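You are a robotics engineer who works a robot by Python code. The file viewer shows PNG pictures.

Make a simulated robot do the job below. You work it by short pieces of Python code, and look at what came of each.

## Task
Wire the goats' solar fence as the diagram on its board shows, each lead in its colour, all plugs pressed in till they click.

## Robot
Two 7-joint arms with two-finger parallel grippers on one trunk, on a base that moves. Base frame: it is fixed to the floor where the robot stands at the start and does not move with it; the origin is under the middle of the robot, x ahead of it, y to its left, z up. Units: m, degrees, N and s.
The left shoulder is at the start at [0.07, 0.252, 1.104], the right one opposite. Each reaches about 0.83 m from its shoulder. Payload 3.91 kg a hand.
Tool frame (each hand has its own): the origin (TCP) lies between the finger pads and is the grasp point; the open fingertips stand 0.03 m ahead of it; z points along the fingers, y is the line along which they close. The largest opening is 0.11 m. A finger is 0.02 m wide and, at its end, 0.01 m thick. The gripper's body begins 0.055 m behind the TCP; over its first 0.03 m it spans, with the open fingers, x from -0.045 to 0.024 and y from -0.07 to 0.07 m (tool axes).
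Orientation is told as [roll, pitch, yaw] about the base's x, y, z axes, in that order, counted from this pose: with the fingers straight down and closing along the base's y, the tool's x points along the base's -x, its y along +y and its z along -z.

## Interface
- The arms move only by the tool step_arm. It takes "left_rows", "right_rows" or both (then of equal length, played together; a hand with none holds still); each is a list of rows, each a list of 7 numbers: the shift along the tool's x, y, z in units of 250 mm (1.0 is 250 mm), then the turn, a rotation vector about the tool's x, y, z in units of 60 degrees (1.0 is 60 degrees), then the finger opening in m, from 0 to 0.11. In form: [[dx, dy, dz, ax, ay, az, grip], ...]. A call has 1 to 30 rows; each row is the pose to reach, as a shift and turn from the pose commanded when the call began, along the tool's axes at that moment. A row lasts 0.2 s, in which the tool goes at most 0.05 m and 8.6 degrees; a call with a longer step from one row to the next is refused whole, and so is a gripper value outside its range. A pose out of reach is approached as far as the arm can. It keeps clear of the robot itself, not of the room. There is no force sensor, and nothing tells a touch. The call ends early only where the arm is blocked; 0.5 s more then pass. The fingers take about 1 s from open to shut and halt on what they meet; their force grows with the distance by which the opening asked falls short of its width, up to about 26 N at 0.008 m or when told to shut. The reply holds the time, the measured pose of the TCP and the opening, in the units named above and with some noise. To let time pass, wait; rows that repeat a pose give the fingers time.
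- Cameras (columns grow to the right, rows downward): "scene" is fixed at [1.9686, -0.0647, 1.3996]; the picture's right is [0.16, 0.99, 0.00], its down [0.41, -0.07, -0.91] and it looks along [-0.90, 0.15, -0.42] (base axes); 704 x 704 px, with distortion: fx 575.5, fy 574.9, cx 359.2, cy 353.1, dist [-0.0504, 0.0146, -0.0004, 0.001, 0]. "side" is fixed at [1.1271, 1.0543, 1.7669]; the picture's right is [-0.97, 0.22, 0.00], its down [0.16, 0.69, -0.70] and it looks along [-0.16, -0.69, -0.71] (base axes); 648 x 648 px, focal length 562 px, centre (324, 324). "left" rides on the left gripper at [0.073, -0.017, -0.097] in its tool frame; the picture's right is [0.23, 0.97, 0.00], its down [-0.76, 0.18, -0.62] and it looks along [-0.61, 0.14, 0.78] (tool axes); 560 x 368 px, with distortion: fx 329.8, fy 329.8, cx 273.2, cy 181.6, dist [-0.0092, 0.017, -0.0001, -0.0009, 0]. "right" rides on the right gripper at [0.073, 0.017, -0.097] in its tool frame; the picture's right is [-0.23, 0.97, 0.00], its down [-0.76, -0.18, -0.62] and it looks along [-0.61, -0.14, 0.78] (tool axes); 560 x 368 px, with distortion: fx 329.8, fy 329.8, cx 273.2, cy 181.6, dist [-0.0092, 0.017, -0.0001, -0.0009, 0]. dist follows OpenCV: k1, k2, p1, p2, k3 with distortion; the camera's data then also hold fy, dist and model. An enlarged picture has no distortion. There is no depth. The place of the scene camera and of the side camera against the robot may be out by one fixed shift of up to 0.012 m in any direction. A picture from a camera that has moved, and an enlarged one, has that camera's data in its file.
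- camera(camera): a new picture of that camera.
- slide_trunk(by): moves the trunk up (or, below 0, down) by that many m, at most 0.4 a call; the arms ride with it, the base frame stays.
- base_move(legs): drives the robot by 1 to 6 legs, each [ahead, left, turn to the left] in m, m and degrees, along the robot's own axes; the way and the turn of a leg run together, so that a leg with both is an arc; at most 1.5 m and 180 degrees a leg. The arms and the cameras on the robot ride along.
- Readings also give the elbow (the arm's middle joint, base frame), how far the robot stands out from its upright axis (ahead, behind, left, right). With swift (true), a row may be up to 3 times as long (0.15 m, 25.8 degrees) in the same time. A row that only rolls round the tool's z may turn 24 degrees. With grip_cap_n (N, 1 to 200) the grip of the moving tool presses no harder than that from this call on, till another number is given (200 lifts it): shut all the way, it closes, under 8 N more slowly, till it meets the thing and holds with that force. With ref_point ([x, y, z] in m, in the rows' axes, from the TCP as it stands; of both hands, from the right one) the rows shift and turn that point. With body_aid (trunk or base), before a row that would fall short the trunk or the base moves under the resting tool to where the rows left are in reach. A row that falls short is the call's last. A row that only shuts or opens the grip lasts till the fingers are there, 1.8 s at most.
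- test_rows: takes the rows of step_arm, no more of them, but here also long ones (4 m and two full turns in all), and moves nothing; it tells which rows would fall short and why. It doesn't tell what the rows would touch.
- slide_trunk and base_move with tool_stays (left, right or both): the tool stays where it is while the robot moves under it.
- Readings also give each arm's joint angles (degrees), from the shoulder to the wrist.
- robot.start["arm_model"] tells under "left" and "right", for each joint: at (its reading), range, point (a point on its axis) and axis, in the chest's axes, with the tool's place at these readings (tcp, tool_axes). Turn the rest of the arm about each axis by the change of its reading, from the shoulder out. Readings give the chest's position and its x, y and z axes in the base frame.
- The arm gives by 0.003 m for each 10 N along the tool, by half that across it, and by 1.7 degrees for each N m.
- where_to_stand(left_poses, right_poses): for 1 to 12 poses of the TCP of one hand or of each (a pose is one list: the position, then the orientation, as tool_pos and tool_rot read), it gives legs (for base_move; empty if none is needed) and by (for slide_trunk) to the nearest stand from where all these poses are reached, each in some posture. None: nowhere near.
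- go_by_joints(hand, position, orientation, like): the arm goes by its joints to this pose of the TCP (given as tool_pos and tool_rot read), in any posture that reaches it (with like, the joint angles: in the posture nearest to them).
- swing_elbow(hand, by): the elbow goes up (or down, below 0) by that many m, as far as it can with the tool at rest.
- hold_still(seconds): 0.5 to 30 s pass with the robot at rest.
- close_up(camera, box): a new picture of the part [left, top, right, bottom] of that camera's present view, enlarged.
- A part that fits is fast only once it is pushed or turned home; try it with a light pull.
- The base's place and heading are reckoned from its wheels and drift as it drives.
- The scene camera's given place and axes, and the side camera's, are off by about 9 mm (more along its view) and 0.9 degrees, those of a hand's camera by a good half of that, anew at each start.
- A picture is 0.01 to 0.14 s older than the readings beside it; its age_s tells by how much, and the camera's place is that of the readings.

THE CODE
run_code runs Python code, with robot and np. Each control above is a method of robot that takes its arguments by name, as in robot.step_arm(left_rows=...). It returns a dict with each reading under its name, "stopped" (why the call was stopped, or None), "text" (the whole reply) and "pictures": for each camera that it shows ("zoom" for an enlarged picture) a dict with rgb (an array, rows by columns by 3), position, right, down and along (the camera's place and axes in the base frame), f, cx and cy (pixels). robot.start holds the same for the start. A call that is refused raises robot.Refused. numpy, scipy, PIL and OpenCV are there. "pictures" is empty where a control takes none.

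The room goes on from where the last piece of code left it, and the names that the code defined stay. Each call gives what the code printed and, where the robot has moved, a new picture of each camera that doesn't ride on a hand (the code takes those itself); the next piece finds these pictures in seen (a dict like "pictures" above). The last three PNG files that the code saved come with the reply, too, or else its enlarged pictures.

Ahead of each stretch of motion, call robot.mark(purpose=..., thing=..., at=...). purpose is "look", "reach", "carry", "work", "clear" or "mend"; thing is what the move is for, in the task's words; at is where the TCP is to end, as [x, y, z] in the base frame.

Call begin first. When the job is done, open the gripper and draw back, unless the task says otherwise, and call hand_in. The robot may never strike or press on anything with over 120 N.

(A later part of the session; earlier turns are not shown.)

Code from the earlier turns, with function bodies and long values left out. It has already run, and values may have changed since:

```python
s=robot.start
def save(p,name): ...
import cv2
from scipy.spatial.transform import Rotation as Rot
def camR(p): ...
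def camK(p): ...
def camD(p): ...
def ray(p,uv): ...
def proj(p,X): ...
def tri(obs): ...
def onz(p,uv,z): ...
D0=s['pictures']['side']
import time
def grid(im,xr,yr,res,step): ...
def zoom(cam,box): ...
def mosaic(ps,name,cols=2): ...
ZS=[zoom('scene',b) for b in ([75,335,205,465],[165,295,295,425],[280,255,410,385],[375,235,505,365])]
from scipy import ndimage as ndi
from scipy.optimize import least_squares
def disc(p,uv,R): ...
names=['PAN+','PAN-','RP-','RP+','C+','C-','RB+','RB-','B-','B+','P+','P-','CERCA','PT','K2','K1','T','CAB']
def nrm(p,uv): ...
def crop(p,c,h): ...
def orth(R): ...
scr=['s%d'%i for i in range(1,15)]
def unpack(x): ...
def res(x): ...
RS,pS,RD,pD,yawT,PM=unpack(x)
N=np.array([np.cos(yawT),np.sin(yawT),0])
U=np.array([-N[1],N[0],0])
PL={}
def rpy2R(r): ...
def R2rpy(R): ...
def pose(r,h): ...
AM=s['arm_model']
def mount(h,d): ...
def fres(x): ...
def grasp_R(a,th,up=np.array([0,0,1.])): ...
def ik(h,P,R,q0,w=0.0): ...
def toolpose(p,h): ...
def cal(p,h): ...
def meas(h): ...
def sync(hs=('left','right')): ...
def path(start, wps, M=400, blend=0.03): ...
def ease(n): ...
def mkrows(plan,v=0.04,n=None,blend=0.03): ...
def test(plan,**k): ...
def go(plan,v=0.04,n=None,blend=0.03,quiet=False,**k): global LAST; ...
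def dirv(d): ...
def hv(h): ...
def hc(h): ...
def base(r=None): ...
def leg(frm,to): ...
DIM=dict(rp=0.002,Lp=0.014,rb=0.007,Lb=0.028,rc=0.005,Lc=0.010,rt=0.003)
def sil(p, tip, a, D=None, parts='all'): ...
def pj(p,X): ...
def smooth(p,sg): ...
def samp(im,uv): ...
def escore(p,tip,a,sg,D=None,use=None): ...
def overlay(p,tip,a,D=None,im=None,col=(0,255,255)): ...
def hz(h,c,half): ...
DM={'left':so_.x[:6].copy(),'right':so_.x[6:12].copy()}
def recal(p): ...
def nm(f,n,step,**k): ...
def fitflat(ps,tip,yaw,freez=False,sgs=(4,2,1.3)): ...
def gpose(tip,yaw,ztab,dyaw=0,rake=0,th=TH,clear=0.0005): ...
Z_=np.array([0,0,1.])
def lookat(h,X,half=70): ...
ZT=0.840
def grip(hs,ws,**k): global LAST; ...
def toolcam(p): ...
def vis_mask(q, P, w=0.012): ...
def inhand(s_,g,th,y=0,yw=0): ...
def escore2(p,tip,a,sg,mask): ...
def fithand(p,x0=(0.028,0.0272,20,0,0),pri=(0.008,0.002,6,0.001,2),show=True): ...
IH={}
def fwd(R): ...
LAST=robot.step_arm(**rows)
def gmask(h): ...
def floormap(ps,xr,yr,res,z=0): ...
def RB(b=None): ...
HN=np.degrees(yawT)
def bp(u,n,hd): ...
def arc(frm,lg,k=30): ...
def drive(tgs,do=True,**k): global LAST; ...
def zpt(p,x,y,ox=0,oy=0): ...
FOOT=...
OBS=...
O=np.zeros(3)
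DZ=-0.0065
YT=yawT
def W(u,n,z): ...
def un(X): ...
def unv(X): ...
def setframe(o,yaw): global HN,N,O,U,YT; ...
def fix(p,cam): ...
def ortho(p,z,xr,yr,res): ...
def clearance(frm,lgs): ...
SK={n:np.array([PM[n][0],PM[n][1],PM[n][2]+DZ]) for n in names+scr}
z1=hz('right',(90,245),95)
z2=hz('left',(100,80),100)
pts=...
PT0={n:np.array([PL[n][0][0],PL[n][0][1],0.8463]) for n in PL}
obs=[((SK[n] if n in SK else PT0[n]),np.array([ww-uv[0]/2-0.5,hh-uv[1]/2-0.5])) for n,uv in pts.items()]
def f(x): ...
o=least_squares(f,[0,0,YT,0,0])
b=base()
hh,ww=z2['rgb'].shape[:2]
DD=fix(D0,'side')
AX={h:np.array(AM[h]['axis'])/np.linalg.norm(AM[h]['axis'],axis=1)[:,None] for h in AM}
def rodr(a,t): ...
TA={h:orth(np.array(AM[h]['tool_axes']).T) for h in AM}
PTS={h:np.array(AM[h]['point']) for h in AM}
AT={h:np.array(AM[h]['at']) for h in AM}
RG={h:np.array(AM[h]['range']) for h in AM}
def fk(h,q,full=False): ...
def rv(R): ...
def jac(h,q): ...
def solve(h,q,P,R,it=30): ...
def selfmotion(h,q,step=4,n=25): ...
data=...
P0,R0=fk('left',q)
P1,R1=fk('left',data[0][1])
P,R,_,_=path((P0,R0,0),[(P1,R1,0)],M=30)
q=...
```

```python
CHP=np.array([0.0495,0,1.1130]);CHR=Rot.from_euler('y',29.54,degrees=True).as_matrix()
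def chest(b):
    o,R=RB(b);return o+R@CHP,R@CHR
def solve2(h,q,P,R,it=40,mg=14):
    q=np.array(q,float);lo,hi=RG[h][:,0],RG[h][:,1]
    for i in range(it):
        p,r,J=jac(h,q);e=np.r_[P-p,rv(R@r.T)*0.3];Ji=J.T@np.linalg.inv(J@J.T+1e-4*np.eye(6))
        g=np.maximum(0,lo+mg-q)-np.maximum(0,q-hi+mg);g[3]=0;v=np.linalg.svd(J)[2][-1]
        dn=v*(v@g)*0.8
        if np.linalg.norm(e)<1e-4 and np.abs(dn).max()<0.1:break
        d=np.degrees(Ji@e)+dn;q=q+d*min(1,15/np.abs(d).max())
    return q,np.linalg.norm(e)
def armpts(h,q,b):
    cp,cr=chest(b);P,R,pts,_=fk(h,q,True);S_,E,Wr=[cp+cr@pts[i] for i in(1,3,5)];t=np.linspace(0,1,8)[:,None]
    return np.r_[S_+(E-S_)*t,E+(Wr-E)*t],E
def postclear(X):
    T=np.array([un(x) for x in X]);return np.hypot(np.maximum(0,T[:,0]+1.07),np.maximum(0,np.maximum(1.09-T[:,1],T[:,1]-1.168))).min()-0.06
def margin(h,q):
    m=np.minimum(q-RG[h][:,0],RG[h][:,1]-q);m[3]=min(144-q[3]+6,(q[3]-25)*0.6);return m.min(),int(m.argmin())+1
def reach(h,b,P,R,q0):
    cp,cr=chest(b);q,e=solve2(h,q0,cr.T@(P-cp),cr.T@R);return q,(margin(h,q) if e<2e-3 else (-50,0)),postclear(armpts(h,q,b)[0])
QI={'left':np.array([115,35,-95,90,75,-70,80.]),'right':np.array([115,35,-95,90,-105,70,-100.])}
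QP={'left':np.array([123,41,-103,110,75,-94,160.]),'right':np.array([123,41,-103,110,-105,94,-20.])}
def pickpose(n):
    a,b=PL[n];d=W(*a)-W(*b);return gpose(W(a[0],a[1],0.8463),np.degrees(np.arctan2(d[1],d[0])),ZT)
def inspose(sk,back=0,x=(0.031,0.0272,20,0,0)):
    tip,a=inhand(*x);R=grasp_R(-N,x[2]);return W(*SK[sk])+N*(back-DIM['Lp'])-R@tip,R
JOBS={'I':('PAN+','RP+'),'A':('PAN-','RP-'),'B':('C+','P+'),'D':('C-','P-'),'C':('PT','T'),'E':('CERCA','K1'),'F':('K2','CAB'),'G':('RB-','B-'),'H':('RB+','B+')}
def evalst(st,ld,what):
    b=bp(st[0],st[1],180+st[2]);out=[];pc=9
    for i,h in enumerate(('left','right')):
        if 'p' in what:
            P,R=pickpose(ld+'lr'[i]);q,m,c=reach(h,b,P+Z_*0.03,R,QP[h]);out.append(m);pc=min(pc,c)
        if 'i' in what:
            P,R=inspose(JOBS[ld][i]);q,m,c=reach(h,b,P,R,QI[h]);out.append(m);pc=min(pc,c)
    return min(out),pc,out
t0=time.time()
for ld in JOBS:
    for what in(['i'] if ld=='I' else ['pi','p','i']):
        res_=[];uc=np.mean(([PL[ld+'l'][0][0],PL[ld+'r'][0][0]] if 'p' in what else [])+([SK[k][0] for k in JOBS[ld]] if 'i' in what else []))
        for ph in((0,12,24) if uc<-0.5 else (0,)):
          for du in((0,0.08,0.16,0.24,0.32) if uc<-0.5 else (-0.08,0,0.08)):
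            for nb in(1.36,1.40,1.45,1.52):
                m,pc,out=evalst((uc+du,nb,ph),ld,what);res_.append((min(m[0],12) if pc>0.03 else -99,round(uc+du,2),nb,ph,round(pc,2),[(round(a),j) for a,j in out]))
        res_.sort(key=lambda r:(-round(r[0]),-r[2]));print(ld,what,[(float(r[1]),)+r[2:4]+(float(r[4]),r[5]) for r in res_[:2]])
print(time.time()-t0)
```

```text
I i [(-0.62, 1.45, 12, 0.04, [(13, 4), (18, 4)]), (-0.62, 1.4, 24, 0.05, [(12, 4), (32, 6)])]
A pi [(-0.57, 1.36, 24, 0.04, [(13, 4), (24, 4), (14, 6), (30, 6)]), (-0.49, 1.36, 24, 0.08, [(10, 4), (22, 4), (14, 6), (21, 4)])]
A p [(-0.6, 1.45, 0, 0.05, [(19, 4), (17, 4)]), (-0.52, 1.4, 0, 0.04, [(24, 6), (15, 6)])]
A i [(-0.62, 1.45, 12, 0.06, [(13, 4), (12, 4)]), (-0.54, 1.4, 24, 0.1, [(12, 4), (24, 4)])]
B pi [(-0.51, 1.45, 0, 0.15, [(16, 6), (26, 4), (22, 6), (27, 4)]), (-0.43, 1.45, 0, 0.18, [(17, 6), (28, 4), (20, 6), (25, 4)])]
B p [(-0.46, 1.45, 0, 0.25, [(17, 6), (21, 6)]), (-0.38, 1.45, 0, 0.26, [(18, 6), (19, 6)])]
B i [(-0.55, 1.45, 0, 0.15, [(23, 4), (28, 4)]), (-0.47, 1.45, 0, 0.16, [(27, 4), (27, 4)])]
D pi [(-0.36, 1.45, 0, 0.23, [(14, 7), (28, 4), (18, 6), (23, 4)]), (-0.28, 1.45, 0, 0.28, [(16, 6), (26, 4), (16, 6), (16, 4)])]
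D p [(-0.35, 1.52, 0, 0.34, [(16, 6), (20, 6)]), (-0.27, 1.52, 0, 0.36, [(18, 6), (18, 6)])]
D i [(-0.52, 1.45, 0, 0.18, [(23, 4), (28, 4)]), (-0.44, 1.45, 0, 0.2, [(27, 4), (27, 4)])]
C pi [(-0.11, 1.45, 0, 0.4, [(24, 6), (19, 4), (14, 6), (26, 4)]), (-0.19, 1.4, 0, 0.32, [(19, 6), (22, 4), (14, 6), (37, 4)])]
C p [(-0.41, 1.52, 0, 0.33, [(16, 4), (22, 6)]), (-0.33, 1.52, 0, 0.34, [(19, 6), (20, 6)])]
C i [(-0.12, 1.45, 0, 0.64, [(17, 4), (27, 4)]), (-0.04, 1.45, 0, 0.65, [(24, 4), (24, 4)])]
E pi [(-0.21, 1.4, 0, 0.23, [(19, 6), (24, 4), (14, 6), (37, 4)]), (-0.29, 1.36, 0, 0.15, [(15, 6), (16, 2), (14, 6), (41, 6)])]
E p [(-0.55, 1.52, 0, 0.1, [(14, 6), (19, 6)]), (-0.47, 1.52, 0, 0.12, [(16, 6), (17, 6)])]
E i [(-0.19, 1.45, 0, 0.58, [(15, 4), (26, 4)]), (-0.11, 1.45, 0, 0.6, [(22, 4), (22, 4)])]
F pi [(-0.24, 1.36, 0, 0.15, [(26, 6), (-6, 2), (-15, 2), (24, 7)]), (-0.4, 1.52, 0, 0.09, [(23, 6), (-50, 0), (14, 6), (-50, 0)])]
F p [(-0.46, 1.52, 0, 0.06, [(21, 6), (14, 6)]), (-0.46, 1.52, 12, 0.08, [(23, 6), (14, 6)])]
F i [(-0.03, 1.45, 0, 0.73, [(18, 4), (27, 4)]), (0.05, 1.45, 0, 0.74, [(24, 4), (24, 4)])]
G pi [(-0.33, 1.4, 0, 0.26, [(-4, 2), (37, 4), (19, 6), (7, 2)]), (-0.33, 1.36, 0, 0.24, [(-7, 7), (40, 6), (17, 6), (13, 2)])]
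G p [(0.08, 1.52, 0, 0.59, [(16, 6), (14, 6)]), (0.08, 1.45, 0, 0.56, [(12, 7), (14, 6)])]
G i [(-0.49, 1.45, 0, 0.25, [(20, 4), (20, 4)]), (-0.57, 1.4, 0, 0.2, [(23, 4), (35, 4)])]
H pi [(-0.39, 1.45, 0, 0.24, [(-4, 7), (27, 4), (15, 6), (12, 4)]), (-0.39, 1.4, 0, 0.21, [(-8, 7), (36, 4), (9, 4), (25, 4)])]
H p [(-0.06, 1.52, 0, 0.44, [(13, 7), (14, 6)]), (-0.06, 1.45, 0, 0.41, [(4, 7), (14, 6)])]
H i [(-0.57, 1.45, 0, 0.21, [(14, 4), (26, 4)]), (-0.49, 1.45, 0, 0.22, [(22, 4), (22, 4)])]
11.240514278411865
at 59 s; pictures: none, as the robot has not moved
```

```python
OBS={'board':(-0.95,0.27,0.60,0.74),'postF':(-1.145,-1.07,1.09,1.168),'table2':(0.37,1.62,0.55,1.22),'barrow':(-0.3,1.4,2.8,3.5)}
robot.mark(purpose='carry',thing='red lead to the PANEL + sockets',at=[float(c) for c in W(-0.8,0.9,1.07)])
T=[bp(0.2,1.9,-103),bp(-0.42,1.58,-152)]
drive(T,do=False);drive(T)
NV=[hc('left'),hc('right')]
mosaic([cv2.resize(np.array(p['rgb'])[::-1,::-1],None,fx=1.4,fy=1.4) for p in NV],'a.png')
print(LAST['text'])
```

```text
[[  0.961   0.055  -7.074]
 [  0.708   0.127 -49.   ]] {'board': 0.31, 'postF': 0.27, 'table2': 0.18, 'barrow': 0.32}
[[  0.961   0.055  -7.074]
 [  0.708   0.127 -49.   ]] {'board': 0.31, 'postF': 0.27, 'table2': 0.18, 'barrow': 0.32}
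at [-0.4383  1.5738] -150.9 None 67.5
time: 67.5
left_tool_pos: [1.621, 0.1438, 1.0708]
left_tool_rot: [-0.1, -38.1, -114.9]
left_grip_width: 0.0117
left_joint angles: [145.4, 39.5, -89.9, 137.1, 77.9, -91.5, 97.3]
left_elbow: [1.9466, 0.11, 1.2219]
right_tool_pos: [1.3807, 0.2619, 1.0715]
right_tool_rot: [0.0, -38.1, -115.3]
right_grip_width: 0.0116
right_joint angles: [145.8, 40.2, -89.6, 138.2, -101.4, 92.1, -81.9]
right_elbow: [1.146, 0.4838, 1.2218]
trunk travel left (down, up): [-0.367, 0.147]
robot x, y, heading: [1.6797, 0.5862, -114.8]
stands out: [0.451, 0.302, 0.503, 0.506]
chest position: [1.6584, 0.5354, 1.1116]
chest axes: [[-0.3665, -0.7896, -0.4922], [0.9071, -0.421, 0.0001], [-0.2073, -0.4464, 0.8705]]
cut short: leg 2
at 68 s; pictures: scene, side, a.png
```

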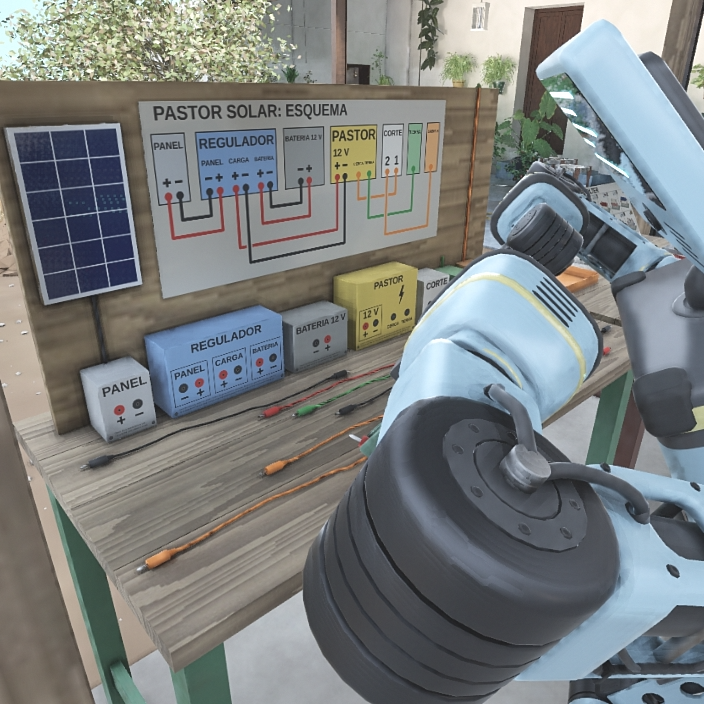

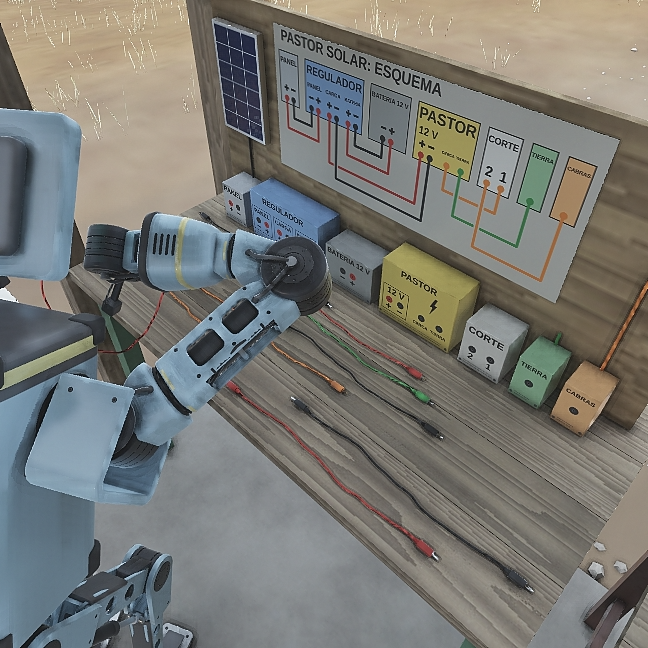

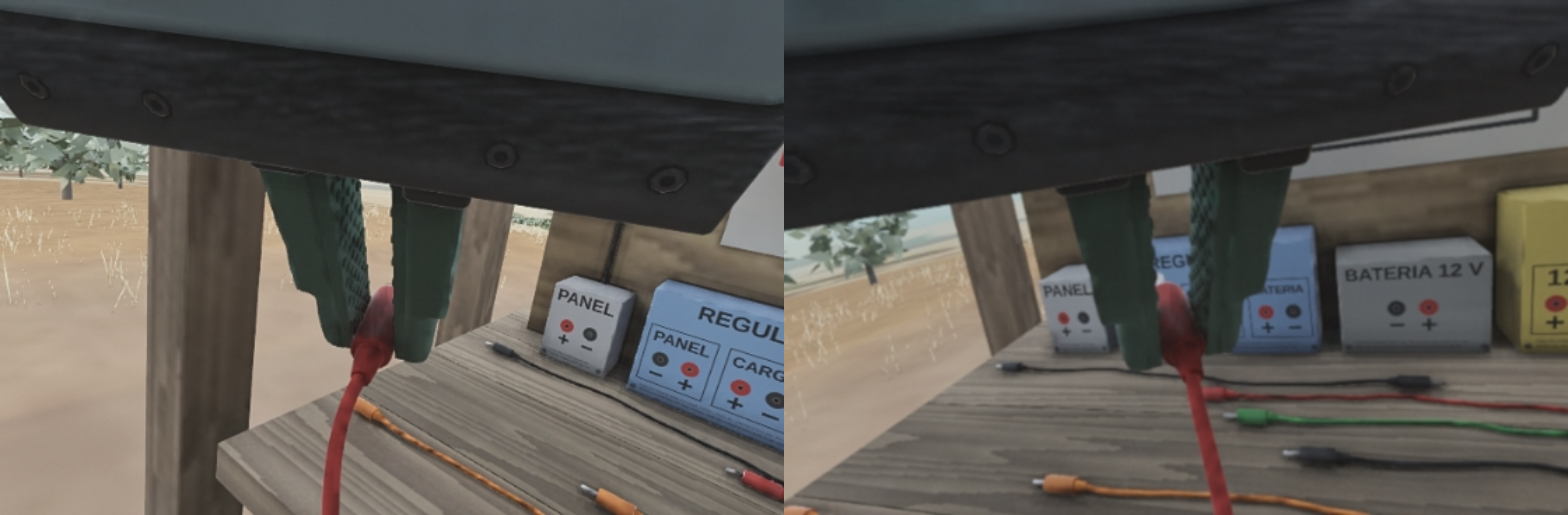

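```python
RD_=0.009
def occl(p,X):
    # hidden by own fingers, plug or gripper body?
    if 'tool' not in p: return np.zeros(len(X),bool)
    P,R=p['tool'];h=p['hand'];C=R.T@(p['position']-P);Xt=(X-P)@R;d=Xt-C;d/=np.linalg.norm(d,axis=1)[:,None]
    w=p.get('w',0.012);t=np.linspace(0.03,0.19,110)[:,None,None];Y=C+d[None]*t;near=t[...,0]<np.linalg.norm(Xt-C,axis=1)[None]
    ay=np.abs(Y[...,1]);fin=(np.abs(Y[...,0])<0.0115)&(ay>w/2-0.001)&(ay<w/2+np.where(Y[...,2]>0.008,0.011,0.018))&(Y[...,2]<0.031)&(Y[...,2]>-0.06)
    body=(Y[...,0]<0.03)&(Y[...,0]>-0.045)&(ay<0.056)&(Y[...,2]<-0.054)
    o=fin|body
    if p.get('plug') is not None:
        tip,a=inhand(*p['plug']);s_=-(Y-tip)@a;r=np.linalg.norm(Y-tip+s_[...,None]*a,axis=2);o|=((s_>-0.001)&(s_<0.013)&(r<0.0025))|((s_>=0.012)&(s_<0.06)&(r<0.007))
    return (o&near).any(0)
ANG=np.linspace(0,2*np.pi,40,endpoint=False)
def ring(c,r): return c+r*(np.cos(ANG)[:,None]*U+np.sin(ANG)[:,None]*Z_)
def gchan(p,sg):
    k='_g%.1f'%sg
    if k not in p: p[k]=np.log(cv2.GaussianBlur(np.array(p['rgb'])[...,1].astype(np.float32),(0,0),sg)+8)
    return p[k]
def gs(im,uv): return ndi.map_coordinates(im,[uv[:,1],uv[:,0]],order=1,mode='nearest')
def okpts(p,c):
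    X=ring(c,RD_*1.15);u=pj(p,X);h,w=p['rgb'].shape[:2]
    return (u[:,0]>3)&(u[:,0]<w-4)&(u[:,1]>3)&(u[:,1]<h-4)&((X-p['position'])@p['along']>0.03)&~occl(p,X)&~occl(p,ring(c,RD_*0.85))
def rscore(p,c,m,d,sg):
    im=gchan(p,sg);e=gs(im,pj(p,ring(c,RD_+d)[m]))-gs(im,pj(p,ring(c,RD_-d)[m]));return np.tanh(e/0.5)
def findsock(p,c0,rng=0.004,minn=14):
    m=okpts(p,c0)
    if m.sum()<minn: return None
    px=p['f']/np.linalg.norm(c0-p['position'])*1e-3;best=(-9,c0)
    for a in np.arange(-rng,rng+1e-6,0.001):
        for b in np.arange(-rng,rng+1e-6,0.001):
            c=c0+a*U+b*Z_;v=rscore(p,c,m,0.0012,max(0.6,round(px*0.4,1))).mean()
            if v>best[0]:best=(v,c)
    c=best[1];m=okpts(p,c)
    if m.sum()<minn: return None
    # sub-pixel edge along each radius, then robust circle fit
    rr=np.linspace(-0.002,0.002,41);im=np.exp(gchan(p,0.7));prof=np.array([gs(im,pj(p,ring(c,RD_+d))) for d in rr]);E=[];A=[]
    for j in np.where(m)[0]:
        y=prof[:,j];lo,hi=y[:7].mean(),y[-7:].mean()
        if hi/lo<1.3 or y[:7].std()>0.15*(hi-lo) or y[-7:].std()>0.15*(hi-lo): continue
        E.append(rr[-1]-np.trapezoid(np.clip((y-lo)/(hi-lo),-0.1,1.1),rr));A.append(ANG[j])
    if len(E)<minn*0.8: return None
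    E=np.array(E)*1e3;A=np.array(A);o=least_squares(lambda x:np.r_[(x[0]*np.cos(A)+x[1]*np.sin(A)+x[2]-E),x[2]*1.5],np.zeros(3),loss='soft_l1',f_scale=0.1)
    if np.median(np.abs(o.fun))>0.25: return None
    return c+(o.x[0]*U+o.x[1]*Z_)*1e-3,len(E),o.x[2],np.median(np.abs(o.fun))
def coarse(ps,rng=0.03,zr=0.004):
    best=(-9,0,0)
    ms=[(p,W(*SK[n]),okpts(p,W(*SK[n]))) for p in ps for n in names];ms=[m for m in ms if m[2].sum()>20]
    for a in np.arange(-rng,rng,0.0015):
        for b in np.arange(-zr,zr+1e-6,0.002):
            v=np.mean([rscore(p,c+a*U+b*Z_,m,0.002,1.0).mean() for p,c,m in ms])
            if v>best[0]:best=(v,a,b)
    return best
HOLD={'left':IH['left'],'right':IH['right']}
def tag(p):
    h=p['hand'];p['w']=LAST[h+'_grip_width'];p['plug']=HOLD[h];return p
# disc radius from the fixed cameras
for k,n in((0,'PAN+'),(0,'PAN-'),(1,'C+'),(2,'B-'),(3,'K1')):
    p=fix(ZS[k],'scene');r=findsock(p,W(*SK[n]));print(n,(un(r[0])-SK[n])*1e3,r[1:])
ps=[tag(hz('left',(95,110),95)),tag(hz('right',(95,140),95)),tag(hz('right',(290,140),110))]
for p in ps: print(coarse([p],0.04,0.012))
ims=[]
for p in ps:
    im=np.array(p['rgb']).copy()
    for n in names:
        for u in pj(p,ring(W(*SK[n]),RD_)[okpts(p,W(*SK[n]))]):cv2.circle(im,(int(u[0]),int(u[1])),1,(0,255,255),-1)
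    ims.append(im)
mosaic(ims,'a.png')
```

```text
PAN+ [ 0.0966  0.     -0.0279] (40, np.float64(0.03315426564438432), np.float64(0.020566317885984717))
PAN- [ 0.0659 -0.     -0.0296] (40, np.float64(0.031018514895659818), np.float64(0.017738969574421462))
C+ [ 0.0477  0.     -0.0341] (40, np.float64(0.03285319996346071), np.float64(0.018586987387428058))
B- [ 0.0722  0.     -0.0104] (40, np.float64(0.04682934908660236), np.float64(0.01957698238068291))
K1 [-0.0587  0.     -0.0085] (40, np.float64(0.009198870109288161), np.float64(0.024785469664887167))
(np.float32(0.9143098), np.float64(0.0020000000000000365), np.float64(0.002))
(np.float32(0.88618785), np.float64(-0.003999999999999969), np.float64(0.002))
(np.float32(0.88277507), np.float64(-0.0009999999999999662), np.float64(0.0))
at 68 s; pictures: a.png
```

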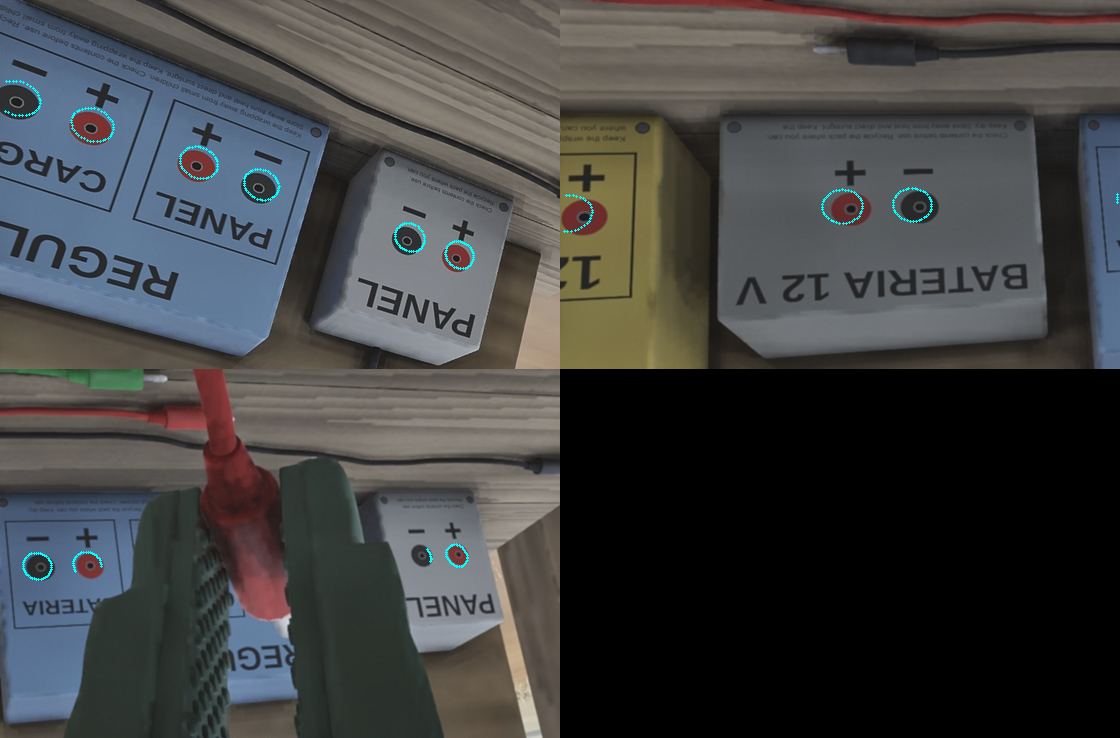

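```python
OBSV=[];ST=0;FR={0:np.r_[O[:2],YT]};ZSOCK=0.0;VID=0
def observe(h,rng=0.004,only=None,maxd=0.75,shift=(0,0)):
    global VID
    VID+=1;full=tag(hc(h));found={};off=shift[0]*U+shift[1]*Z_
    vis=[n for n in (only or names) if np.linalg.norm(W(*SK[n])-full['position'])<maxd and okpts(full,W(*SK[n])+off).sum()>=14];zs=[]
    for n in vis:
        c=W(*SK[n])+off;p=None
        for z in zs:
            if okpts(z,c).sum()>=okpts(full,c).sum()-1 and np.abs(pj(z,c)[0]-[280,184]).max()<230: p=z
        if p is None: p=tag(hz(h,proj(full,c)[0],80));zs.append(p)
        r=findsock(p,c,rng)
        if r is not None:
            x=camR(p)@(r[0]-p['position']);OBSV.append(dict(st=ST,v=VID,h=h,tool=p['tool'],n=n,x=x[:2]/x[2],k=r[1],d=np.linalg.norm(x)));found[n]=((un(r[0])-SK[n])[[0,2]]*1e3).round(1).tolist()+[r[1]]
    return found,full,zs
DM0={h:DM[h].copy() for h in DM}
def adjust(show=True,free=True):
    global ZSOCK
    sts=sorted(FR);vs=sorted({o['v'] for o in OBSV});vi={v:i for i,v in enumerate(vs)};si={v:i for i,v in enumerate(sts)};ns=len(sts)
    P=np.array([o['tool'][0] for o in OBSV]);R=np.array([o['tool'][1] for o in OBSV]);T=np.array([SK0[o['n']] for o in OBSV]);X=np.array([o['x'] for o in OBSV])
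    Hh=np.array([o['h']=='right' for o in OBSV]).astype(int);S_=np.array([si[o['st']] for o in OBSV]);V_=np.array([vi[o['v']] for o in OBSV])
    wt=np.array([1/np.hypot(0.0003,(0.00008 if o['k']>=30 else 0.0003)/o['d']) for o in OBSV])
    F0=np.array([FR[k] for k in sts])
    def f(x):
        F=F0+x[14:14+3*ns].reshape(-1,3);e=x[14+3*ns:].reshape(-1,3);yw=F[S_,2]
        Xw=np.c_[F[S_,0]-np.sin(yw)*T[:,0]+np.cos(yw)*T[:,1],F[S_,1]+np.cos(yw)*T[:,0]+np.sin(yw)*T[:,1],T[:,2]+x[13]]+e[V_]
        Xt=np.einsum('nji,nj->ni',R,Xw-P);m=[mount('left',x[:6]),mount('right',x[6:12])]
        c=np.einsum('nij,nj->ni',np.array([m[0][1],m[1][1]])[Hh],Xt-np.array([m[0][0],m[1][0]])[Hh])
        return np.r_[((c[:,:2]/c[:,2:]-X)*wt[:,None]).ravel(),fres(x[:13])*0.6,x[13]/0.003,x[14:14+3*ns]/0.02,e.ravel()/0.0002]
    x0=np.r_[DM['left'],DM['right'],0.0095,ZSOCK,np.zeros(3*ns+3*len(vs))]
    o=least_squares(f,x0,loss='soft_l1',f_scale=2,x_scale=1e-3);x=o.x
    DM['left'],DM['right']=x[:6].copy(),x[6:12].copy();ZSOCK=x[13]
    for k in sts: FR[k]=F0[si[k]]+x[14+3*si[k]:17+3*si[k]]
    for n in SK: SK[n]=SK0[n]+np.array([0,0,ZSOCK])
    setframe(FR[ST][:2],FR[ST][2]);r=o.fun[:2*len(OBSV)]
    if show: print('DM',(x[:12]*1e3).round(1),'zs',round(ZSOCK*1e3,2),'rms',np.sqrt(np.mean(r**2)).round(2),'max',np.abs(r).max().round(1),'view err',np.abs(x[14+3*ns:]*1e3).max().round(2))
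SK0={n:SK[n].copy() for n in SK}
for h in('left','right'): print(h,observe(h,0.006)[0])
adjust();b=base();print(un([b[0],b[1],0]),b[2]-HN)
for ph,u_,n_ in((22,-0.56,1.37),(24,-0.54,1.35),(20,-0.55,1.35),(20,-0.58,1.34)):
    print(ph,u_,n_,evalst((u_,n_,ph),'I','i'),evalst((u_,n_,ph),'A','pi')[1:]);drive([bp(u_,n_,-180+ph)],do=False)
```

```text
left {'PAN+': [2.1, 2.8, 40], 'PAN-': [1.8, 2.7, 40], 'RP-': [1.3, 2.4, 40], 'RP+': [1.0, 2.3, 40], 'C+': [0.6, 2.1, 40], 'C-': [0.2, 2.0, 28]}
right {'PAN+': [-1.1, -1.2, 40], 'RB+': [-1.4, 0.4, 23], 'RB-': [-1.7, 0.5, 40], 'B-': [-3.0, 1.1, 40], 'B+': [-3.6, 1.2, 40], 'P+': [-6.0, 1.9, 32]}
DM [ 2.8  4.3 -3.2 -1.  -6.4 -3.7  1.5 -0.8 14.3 -3.9 -2.3  3.5] zs -1.09 rms 0.19 max 0.4 view err 0.01
[-0.4447  1.581   0.    ] -151.35792284470048
22 -0.56 1.37 ((np.float64(22.98039309140674), 4), np.float64(0.02855207702011281), [(np.float64(22.98039309140674), 4), (np.float64(30.936415851322835), 6)]) (np.float64(0.04361405114125477), [(np.float64(12.323197350481978), 4), (np.float64(23.322708992632744), 4), (np.float64(13.5791806732109), 6), (np.float64(29.134099564458193), 4)])
[[ 0.24   0.014 -6.642]] {'board': 0.12, 'postF': 0.02, 'table2': 0.5, 'barrow': 0.85}
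24 -0.54 1.35 ((np.float64(25.102955611301827), 4), np.float64(0.03036986856798901), [(np.float64(25.102955611301827), 4), (np.float64(29.499593956982665), 6)]) (np.float64(0.04410339633019583), [(np.float64(15.562353971872092), 4), (np.float64(25.697495027335943), 4), (np.float64(13.535236631507672), 6), (np.float64(29.789665466170348), 6)])
[[ 0.249 -0.017 -4.642]] {'board': 0.09, 'postF': 0.03, 'table2': 0.5, 'barrow': 0.85}
20 -0.55 1.35 ((np.float64(29.24542987748711), 4), np.float64(0.007593396660612817), [(np.float64(29.24542987748711), 4), (np.float64(30.35243994749885), 6)]) (np.float64(0.022350651277948164), [(np.float64(20.873716496028706), 4), (np.float64(29.641166891345552), 4), (np.float64(13.600285249410064), 6), (np.float64(28.63574823273474), 4)])
[[ 0.254  0.001 -8.642]] {'board': 0.11, 'postF': 0.01, 'table2': 0.5, 'barrow': 0.85}
20 -0.58 1.34 ((np.float64(29.689972128985303), 6), np.float64(-0.016214535002210616), [(np.float64(31.610841018180395), 4), (np.float64(29.689972128985303), 6)]) (np.float64(0.002044644365645082), [(np.float64(22.54330672361708), 6), (np.float64(31.648409818619328), 4), (np.float64(13.527194149434465), 6), (np.float64(29.805664070409136), 6)])
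[[ 0.276  0.024 -8.642]] {'board': 0.1, 'postF': 0.0, 'table2': 0.5, 'barrow': 0.85}
at 68 s; pictures: 187_zoom.png, 188_zoom.png, 189_zoom.png
```

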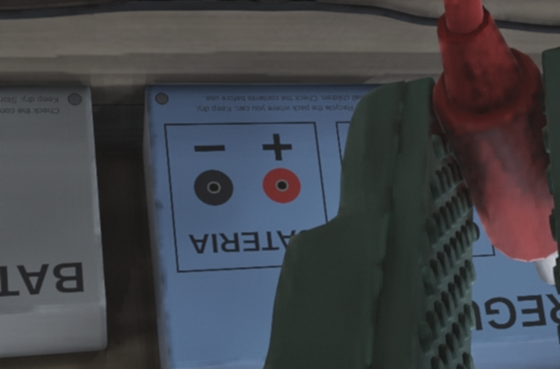

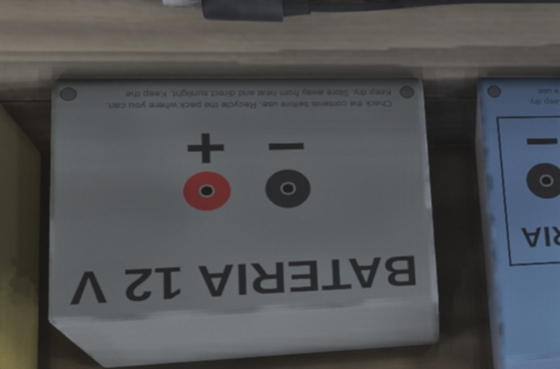

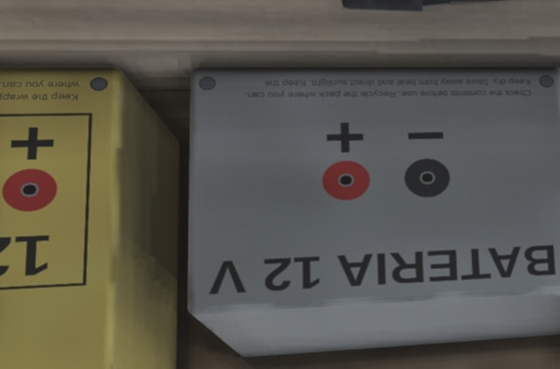

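```python
DD=fix(seen['side'],'side')
def onu(p,uv,u):
    o_,d=ray(p,uv);return un(o_+d*(u-un(o_)[0])/(d@U))
for uv in((103,322),(97,400),(95,510),(99,550),(168,560),(165,620),(195,635),(82,125),(75,270)):print(uv,onu(DD,uv,-0.38),onu(DD,uv,-0.5))
res_=[]
for ph in(22,26,30,34):
    for u_ in(-0.54,-0.50,-0.46,-0.42):
        for n_ in(1.32,1.35,1.38):
            a=evalst((u_,n_,ph),'I','i');c=evalst((u_,n_,ph),'A','pi');b=bp(u_,n_,180+ph)
            pc=postclear(armpts('left',LAST['left_joint angles'],b)[0])
            res_.append((round(float(min(a[1],c[1],pc)),3),round(float(min(a[0][0],c[0][0]))),ph,u_,n_))
print(sorted([r for r in res_ if r[1]>=10],reverse=True)[:12])
```

```text
(103, 322) [-0.38    1.3256  1.1808] [-0.5     1.2891  1.0718]
(97, 400) [-0.38    1.3792  1.0433] [-0.5     1.3527  0.9085]
(95, 510) [-0.38    1.4635  0.7915] [-0.5     1.4528  0.6098]
(99, 550) [-0.38    1.4942  0.6688] [-0.5     1.4891  0.4641]
(168, 560) [-0.38    1.3876  0.4323] [-0.5     1.3627  0.1835]
(165, 620) [-0.38    1.4584  0.1723] [-0.5     1.4467 -0.1252]
(195, 635) [-0.38    1.4107 -0.073 ] [-0.5     1.39   -0.4162]
(82, 125) [-0.38    1.2649  1.4634] [-0.5     1.2171  1.4071]
(75, 270) [-0.38    1.3347  1.2853] [-0.5     1.3     1.1957]
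[(0.071, 13, 26, -0.42, 1.32), (0.062, 13, 30, -0.46, 1.32), (0.05, 10, 34, -0.54, 1.32), (0.044, 14, 30, -0.5, 1.32), (0.04, 13, 22, -0.46, 1.35), (0.039, 11, 26, -0.5, 1.35), (0.038, 14, 26, -0.46, 1.32), (0.027, 14, 22, -0.46, 1.32), (0.024, 13, 30, -0.54, 1.32), (0.022, 13, 26, -0.54, 1.35), (0.011, 14, 26, -0.5, 1.32), (0.01, 14, 22, -0.5, 1.35)]
at 68 s; pictures: none, as the robot has not moved
```

```python
res_=[]
for ph in(20,23,26,29):
    for u_ in(-0.53,-0.50,-0.47,-0.44):
        n_=1.37;a=evalst((u_,n_,ph),'I','i');c=evalst((u_,n_,ph),'A','pi');b=bp(u_,n_,180+ph)
        pc=postclear(armpts('left',LAST['left_joint angles'],b)[0])
        res_.append((round(float(min(a[1],c[1],pc)),3),round(float(min(a[0][0],c[0][0]))),ph,u_,n_,round(float(a[1]),3),round(float(c[1]),3),round(float(pc),3)))
print(*sorted([r for r in res_ if r[1]>=5],reverse=True)[:8],sep='\n')
```

```text
(0.05, 6, 23, -0.47, 1.37, 0.094, 0.102, 0.05)
(0.036, 8, 20, -0.47, 1.37, 0.078, 0.087, 0.036)
(0.034, 8, 23, -0.5, 1.37, 0.072, 0.082, 0.034)
(0.025, 10, 23, -0.53, 1.37, 0.051, 0.064, 0.025)
(0.014, 14, 20, -0.5, 1.37, 0.057, 0.068, 0.014)
(-0.001, 14, 20, -0.53, 1.37, 0.037, 0.05, -0.001)
at 68 s; pictures: none, as the robot has not moved
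```

```python
def rel(Pose,bto,bfrom=None):
    o1,R1=RB(bto);o0,R0=RB(bfrom);Q=R0@R1.T;return o0+Q@(Pose[0]-o1),Q@Pose[1]
def simpath(h,wps,b=None,q0=None,M=25):
    b=base() if b is None else b;q=np.array(LAST[h+'_joint angles'] if q0 is None else q0,float);cp,cr=chest(b);P0,R0=fk(h,q)
    P,R,_,_=path((cp+cr@P0,cr@R0,0),[(w[0],w[1],0) for w in wps],M=M*4);pc=9;mg=(99,0)
    for i in range(0,M*4,4):
        i=min(i+3,M*4-1);q,e=solve2(h,q,cr.T@(P[i]-cp),cr.T@R[i].as_matrix(),10);pc=min(pc,postclear(armpts(h,q,b)[0]));mg=min(mg,margin(h,q))
    return q,round(float(pc),3),(round(float(mg[0])),mg[1])
bs=bp(-0.51,1.37,-180+22)
tg={h:inspose(k,0.055,IH[h]) for h,k in zip(('left','right'),JOBS['I'])}
plan={}
for h in tg:
    P,R=tg[h];P=P+Z_*0.14;R=grasp_R(-N,28);P2,R2=rel((P,R),bs);plan[h]=[(P2,R2,0.0)]
    q,pc,mg=simpath(h,plan[h]);print(h,un(P2),q.round(),pc,mg,'post at stand',postclear(armpts(h,q,bs)[0]))
    print(simpath(h,[inspose(JOBS['I'][h=='right'],0.015,IH[h])],bs,q))
r=test(plan)
if 'every row' in r['text']:
    go(plan)
    print(postclear(armpts('left',LAST['left_joint angles'],bs)[0]),un(LAST['left_elbow']))
    if postclear(armpts('left',LAST['left_joint angles'],bs)[0])>0.045:
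        for h in('left','right'): print(h,observe(h)[0])
        adjust()
        bs=bp(-0.51,1.37,-180+22)
        LAST=robot.base_move(legs=[leg(base(),bs)]);sync();ST+=1;FR[ST]=FR[ST-1].copy();b=base();print(un([b[0],b[1],0]),b[2]-HN,LAST['stopped'],LAST['text'][-120:])
        fs=[]
        for h in('left','right'):
            f_,full,zs=observe(h,0.007);print(h,f_);fs.append(full)
        adjust();b=base();print(un([b[0],b[1],0]),b[2]-HN,un(LAST['left_elbow']))
        mosaic([np.array(p['rgb'])[::-1,::-1] for p in fs],'a.png')
```

```text
left [-0.8563  1.0672  1.059 ] [134.  28. -91.  82.  87. -74.  34.] 0.145 (14, 4) post at stand 0.011210002353995732
(array([121.9722,  17.4105, -95.5349,  63.6302,  86.1006, -69.4751,  25.6887]), 0.012, (23, 4))
right [-0.7063  1.0536  1.059 ] [139.   9. -95.  81. -99.  93. -87.] 0.314 (13, 4) post at stand 0.3457066053382268
(array([ 124.8736,    8.5565,  -99.5112,   72.1919, -102.1249,   81.9791,  -92.6894]), 0.347, (22, 6))
every row is in reach
left t 69.8 err mm [-0.1 -3.5 -0.8] deg 0.3 w 0.0117 q [132.8, 28.0, -89.8, 82.7, 85.2, -74.5, 34.8]
right t 69.8 err mm [-2.   2.8  1.4] deg 0.2 w 0.0116 q [138.0, 9.7, -93.9, 83.3, -99.9, 93.7, -86.1]
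0.0088665183377694 [-0.9597  1.4369  1.1768]
at 70 s; pictures: scene, side
```

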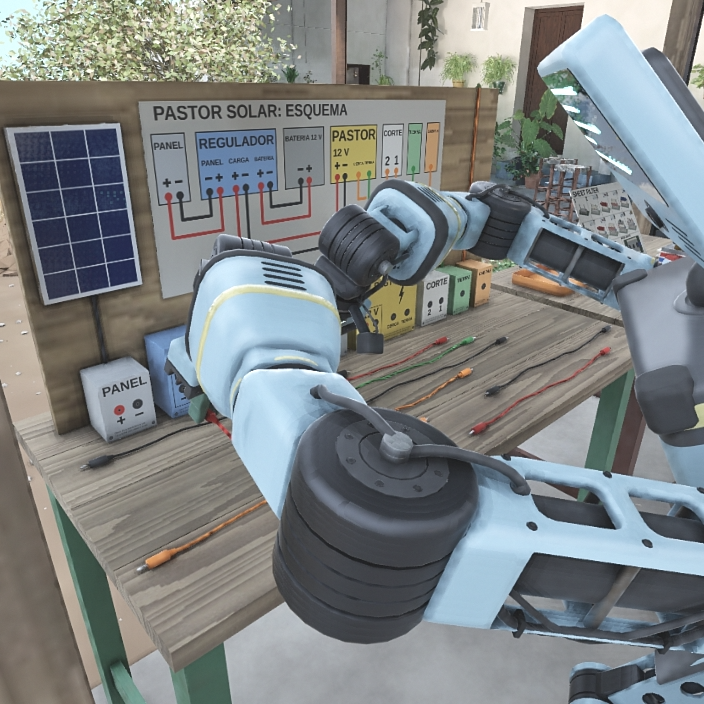

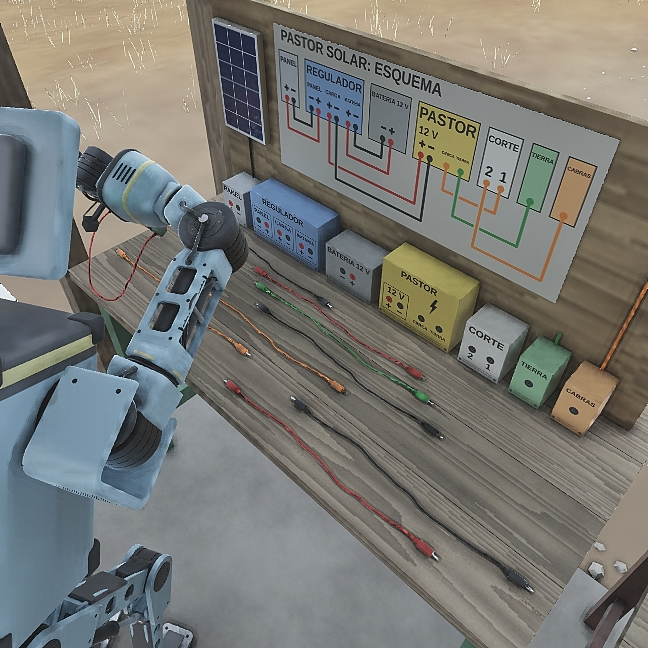

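```python
q=np.array(LAST['left_joint angles']);Q=selfmotion('left',q,6,12)
for st in((-0.51,1.37,22),(-0.48,1.37,22)):
  bs=bp(st[0],st[1],-180+st[2]);print(st)
  for qq in Q[::2]:
    X,E=armpts('left',qq,bs)
    if margin('left',qq)[0]<0: continue
    q1,pc1,m1=simpath('left',[inspose('PAN+',0.0,IH['left'])],bs,qq,M=10)
    P,R=pickpose('Al');q2,pc2,m2=simpath('left',[(P+Z_*0.1+N*0.03,R),(P,R)],bs,q1,M=10)
    print(un(E).round(2),qq.round(),round(postclear(X),3),'ins',pc1,m1,'pick',pc2,m2,q2.round())
```

```text
(-0.51, 1.37, 22)
[-0.94  1.19  1.3 ] [ 160.   18. -135.   83.  121.  -46.   27.] 0.072 ins 0.065 (13, 1) pick 0.101 (10, 4) [ 129.   -1. -133.   42.  110.  -74.  103.]
[-0.96  1.19  1.28] [ 157.   20. -128.   83.  114.  -50.   30.] 0.056 ins 0.057 (15, 1) pick 0.097 (10, 4) [ 129.   -1. -133.   42.  110.  -74.  103.]
[-0.97  1.19  1.26] [ 152.   23. -121.   83.  108.  -55.   32.] 0.042 ins 0.043 (19, 1) pick 0.087 (10, 4) [ 129.   -1. -133.   42.  110.  -74.  103.]
[-0.98  1.19  1.24] [ 148.   25. -114.   83.  102.  -60.   34.] 0.03 ins 0.031 (19, 4) pick 0.079 (10, 4) [ 128.    0. -130.   42.  107.  -75.  103.]
[-0.99  1.18  1.22] [ 143.   27. -106.   83.   96.  -65.   35.] 0.02 ins 0.022 (19, 4) pick 0.071 (10, 4) [ 125.    2. -121.   42.   97.  -78.  104.]
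[-1.    1.18  1.2 ] [138.  28. -98.  83.  90. -70.  35.] 0.013 ins 0.015 (19, 4) pick 0.065 (10, 4) [ 122.    4. -112.   42.   88.  -82.  104.]
[-1.    1.17  1.17] [133.  28. -90.  83.  85. -74.  35.] 0.009 ins 0.012 (19, 4) pick 0.061 (10, 4) [ 119.    5. -102.   42.   79.  -86.  104.]
[-1.    1.17  1.15] [128.  28. -82.  83.  80. -79.  34.] 0.008 ins 0.011 (19, 4) pick 0.06 (10, 4) [115.   5. -93.  42.  70. -89. 103.]
[-1.    1.16  1.13] [122.  27. -74.  83.  75. -84.  33.] 0.011 ins 0.014 (19, 4) pick 0.062 (10, 4) [113.   5. -86.  42.  64. -92. 102.]
[-0.99  1.16  1.1 ] [118.  25. -66.  83.  69. -89.  31.] 0.016 ins 0.019 (19, 4) pick 0.066 (10, 4) [112.   5. -83.  42.  61. -93. 101.]
[-0.98  1.15  1.08] [113.  23. -58.  83.  64. -94.  29.] 0.025 ins 0.028 (19, 4) pick 0.073 (10, 4) [112.   5. -82.  42.  59. -93. 101.]
[-0.97  1.14  1.06] [109.  20. -51.  83.  58. -99.  27.] 0.037 ins 0.039 (17, 6) pick 0.076 (10, 6) [111.   5. -81.  42.  58. -93. 101.]
[-0.96  1.13  1.04] [ 105.   17.  -43.   83.   52. -103.   24.] 0.052 ins 0.052 (13, 6) pick 0.077 (9, 6) [111.   5. -80.  42.  57. -94. 101.]
(-0.48, 1.37, 22)
[-0.91  1.19  1.3 ] [ 160.   18. -135.   83.  121.  -46.   27.] 0.102 ins 0.094 (13, 1) pick 0.118 (8, 4) [ 128.    1. -133.   39.  109.  -74.   99.]
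[-0.93  1.19  1.28] [ 157.   20. -128.   83.  114.  -50.   30.] 0.086 ins 0.086 (15, 1) pick 0.114 (8, 4) [ 128.    1. -133.   39.  109.  -74.   99.]
[-0.94  1.19  1.26] [ 152.   23. -121.   83.  108.  -55.   32.] 0.071 ins 0.072 (18, 4) pick 0.106 (8, 4) [ 128.    1. -133.   39.  109.  -74.   99.]
[-0.95  1.19  1.24] [ 148.   25. -114.   83.  102.  -60.   34.] 0.059 ins 0.06 (18, 4) pick 0.098 (8, 4) [ 127.    2. -130.   39.  106.  -75.   99.]
[-0.96  1.18  1.22] [ 143.   27. -106.   83.   96.  -65.   35.] 0.049 ins 0.051 (18, 4) pick 0.091 (8, 4) [ 124.    4. -121.   39.   97.  -78.  100.]
[-0.97  1.18  1.2 ] [138.  28. -98.  83.  90. -70.  35.] 0.043 ins 0.044 (18, 4) pick 0.085 (8, 4) [ 121.    5. -112.   39.   88.  -81.  100.]
[-0.97  1.17  1.17] [133.  28. -90.  83.  85. -74.  35.] 0.039 ins 0.041 (18, 4) pick 0.081 (8, 4) [ 119.    6. -102.   39.   79.  -85.  100.]
[-0.97  1.17  1.15] [128.  28. -82.  83.  80. -79.  34.] 0.038 ins 0.04 (18, 4) pick 0.08 (8, 4) [115.   6. -93.  39.  70. -88.  99.]
[-0.97  1.16  1.13] [122.  27. -74.  83.  75. -84.  33.] 0.041 ins 0.043 (18, 4) pick 0.082 (8, 4) [113.   6. -84.  39.  62. -90.  98.]
[-0.96  1.16  1.1 ] [118.  25. -66.  83.  69. -89.  31.] 0.046 ins 0.048 (18, 4) pick 0.086 (8, 4) [111.   6. -80.  39.  58. -92.  97.]
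[-0.95  1.15  1.08] [113.  23. -58.  83.  64. -94.  29.] 0.055 ins 0.057 (18, 4) pick 0.093 (8, 4) [111.   6. -78.  39.  56. -92.  96.]
[-0.94  1.14  1.06] [109.  20. -51.  83.  58. -99.  27.] 0.067 ins 0.069 (17, 6) pick 0.099 (8, 4) [110.   6. -76.  39.  54. -93.  96.]
[-0.93  1.13  1.04] [ 105.   17.  -43.   83.   52. -103.   24.] 0.082 ins 0.082 (13, 6) pick 0.1 (8, 4) [110.   6. -75.  39.  53. -93.  96.]
at 70 s; pictures: none, as the robot has not moved
```

```python
for h in('left','right'): print(h,observe(h)[0])
adjust()
LAST=robot.swing_elbow(hand='left',by=0.085);print(LAST['left_joint angles'],LAST['stopped'])
bs=bp(-0.485,1.37,-180+22);pc=postclear(armpts('left',LAST['left_joint angles'],bs)[0]);print(pc)
def move_base(bs,**k):
    global LAST,ST
    LAST=robot.base_move(legs=[leg(base(),bs)],**k);sync();ST+=1;FR[ST]=FR[ST-1].copy();b=base();print('base',un([b[0],b[1],0])[:2],round((b[2]-HN)%360-180,1),LAST['stopped'],LAST['text'].split('\n')[-1][:100])
if pc>0.05:
    move_base(bs)
    fs=[]
    for h in('left','right'):
        f_,full,zs=observe(h,0.007);print(h,f_);fs.append(full)
    adjust();b=base();print(un([b[0],b[1],0]),b[2]-HN,un(LAST['left_elbow']))
    mosaic([np.array(p['rgb'])[::-1,::-1] for p in fs],'a.png')
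```

```text
left {'PAN+': [1.8, 1.3, 40], 'PAN-': [1.7, 1.3, 40], 'RP-': [1.5, 1.3, 40], 'RP+': [1.4, 1.4, 40], 'C+': [1.3, 1.4, 40], 'C-': [1.2, 1.4, 40], 'RB+': [1.1, 1.4, 16]}
right {'PAN+': [0.5, -0.9, 40], 'PAN-': [0.4, -0.9, 40], 'RB+': [-0.1, -0.9, 28], 'RB-': [-0.1, -0.9, 40], 'B-': [-0.3, -0.9, 40], 'B+': [-0.4, -0.9, 40], 'P+': [-0.7, -0.9, 40]}
DM [ 4.8  5.2  0.7 -1.1 -5.7 -3.5  4.4  0.  18.7 -3.9 -1.6  3.1] zs -1.61 rms 0.34 max 0.8 view err 0.81
[152.6, 23.3, -120.4, 82.7, 107.5, -55.3, 32.5] None
0.06582518292962486
base [-0.485   1.3658] 21.8 None chest axes: [[-0.4589, -0.7394, -0.4927], [0.8497, -0.5273, -0.0001], [-0.2597, -0.4187, 0.8702]]
left {'PAN+': [-1.3, 2.3, 33], 'PAN-': [-1.5, 2.3, 40]}
right {'RP-': [-0.7, -0.6, 20], 'RP+': [-0.5, -0.5, 40], 'C+': [-0.3, -0.4, 28], 'C-': [-0.1, -0.3, 40], 'RB+': [0.1, -0.1, 40], 'RB-': [0.3, -0.0, 40], 'B-': [0.6, 0.4, 32]}
DM [ 4.9  2.7  0.1 -0.4 -5.9 -3.7  5.2 -2.9 19.5 -3.8 -1.3  3.4] zs -0.37 rms 0.71 max 3.2 view err 0.91
[-0.4844  1.366   0.    ] -158.23592327970135 [-0.9487  1.1839  1.2627]
at 74 s; pictures: scene, side, a.png
```

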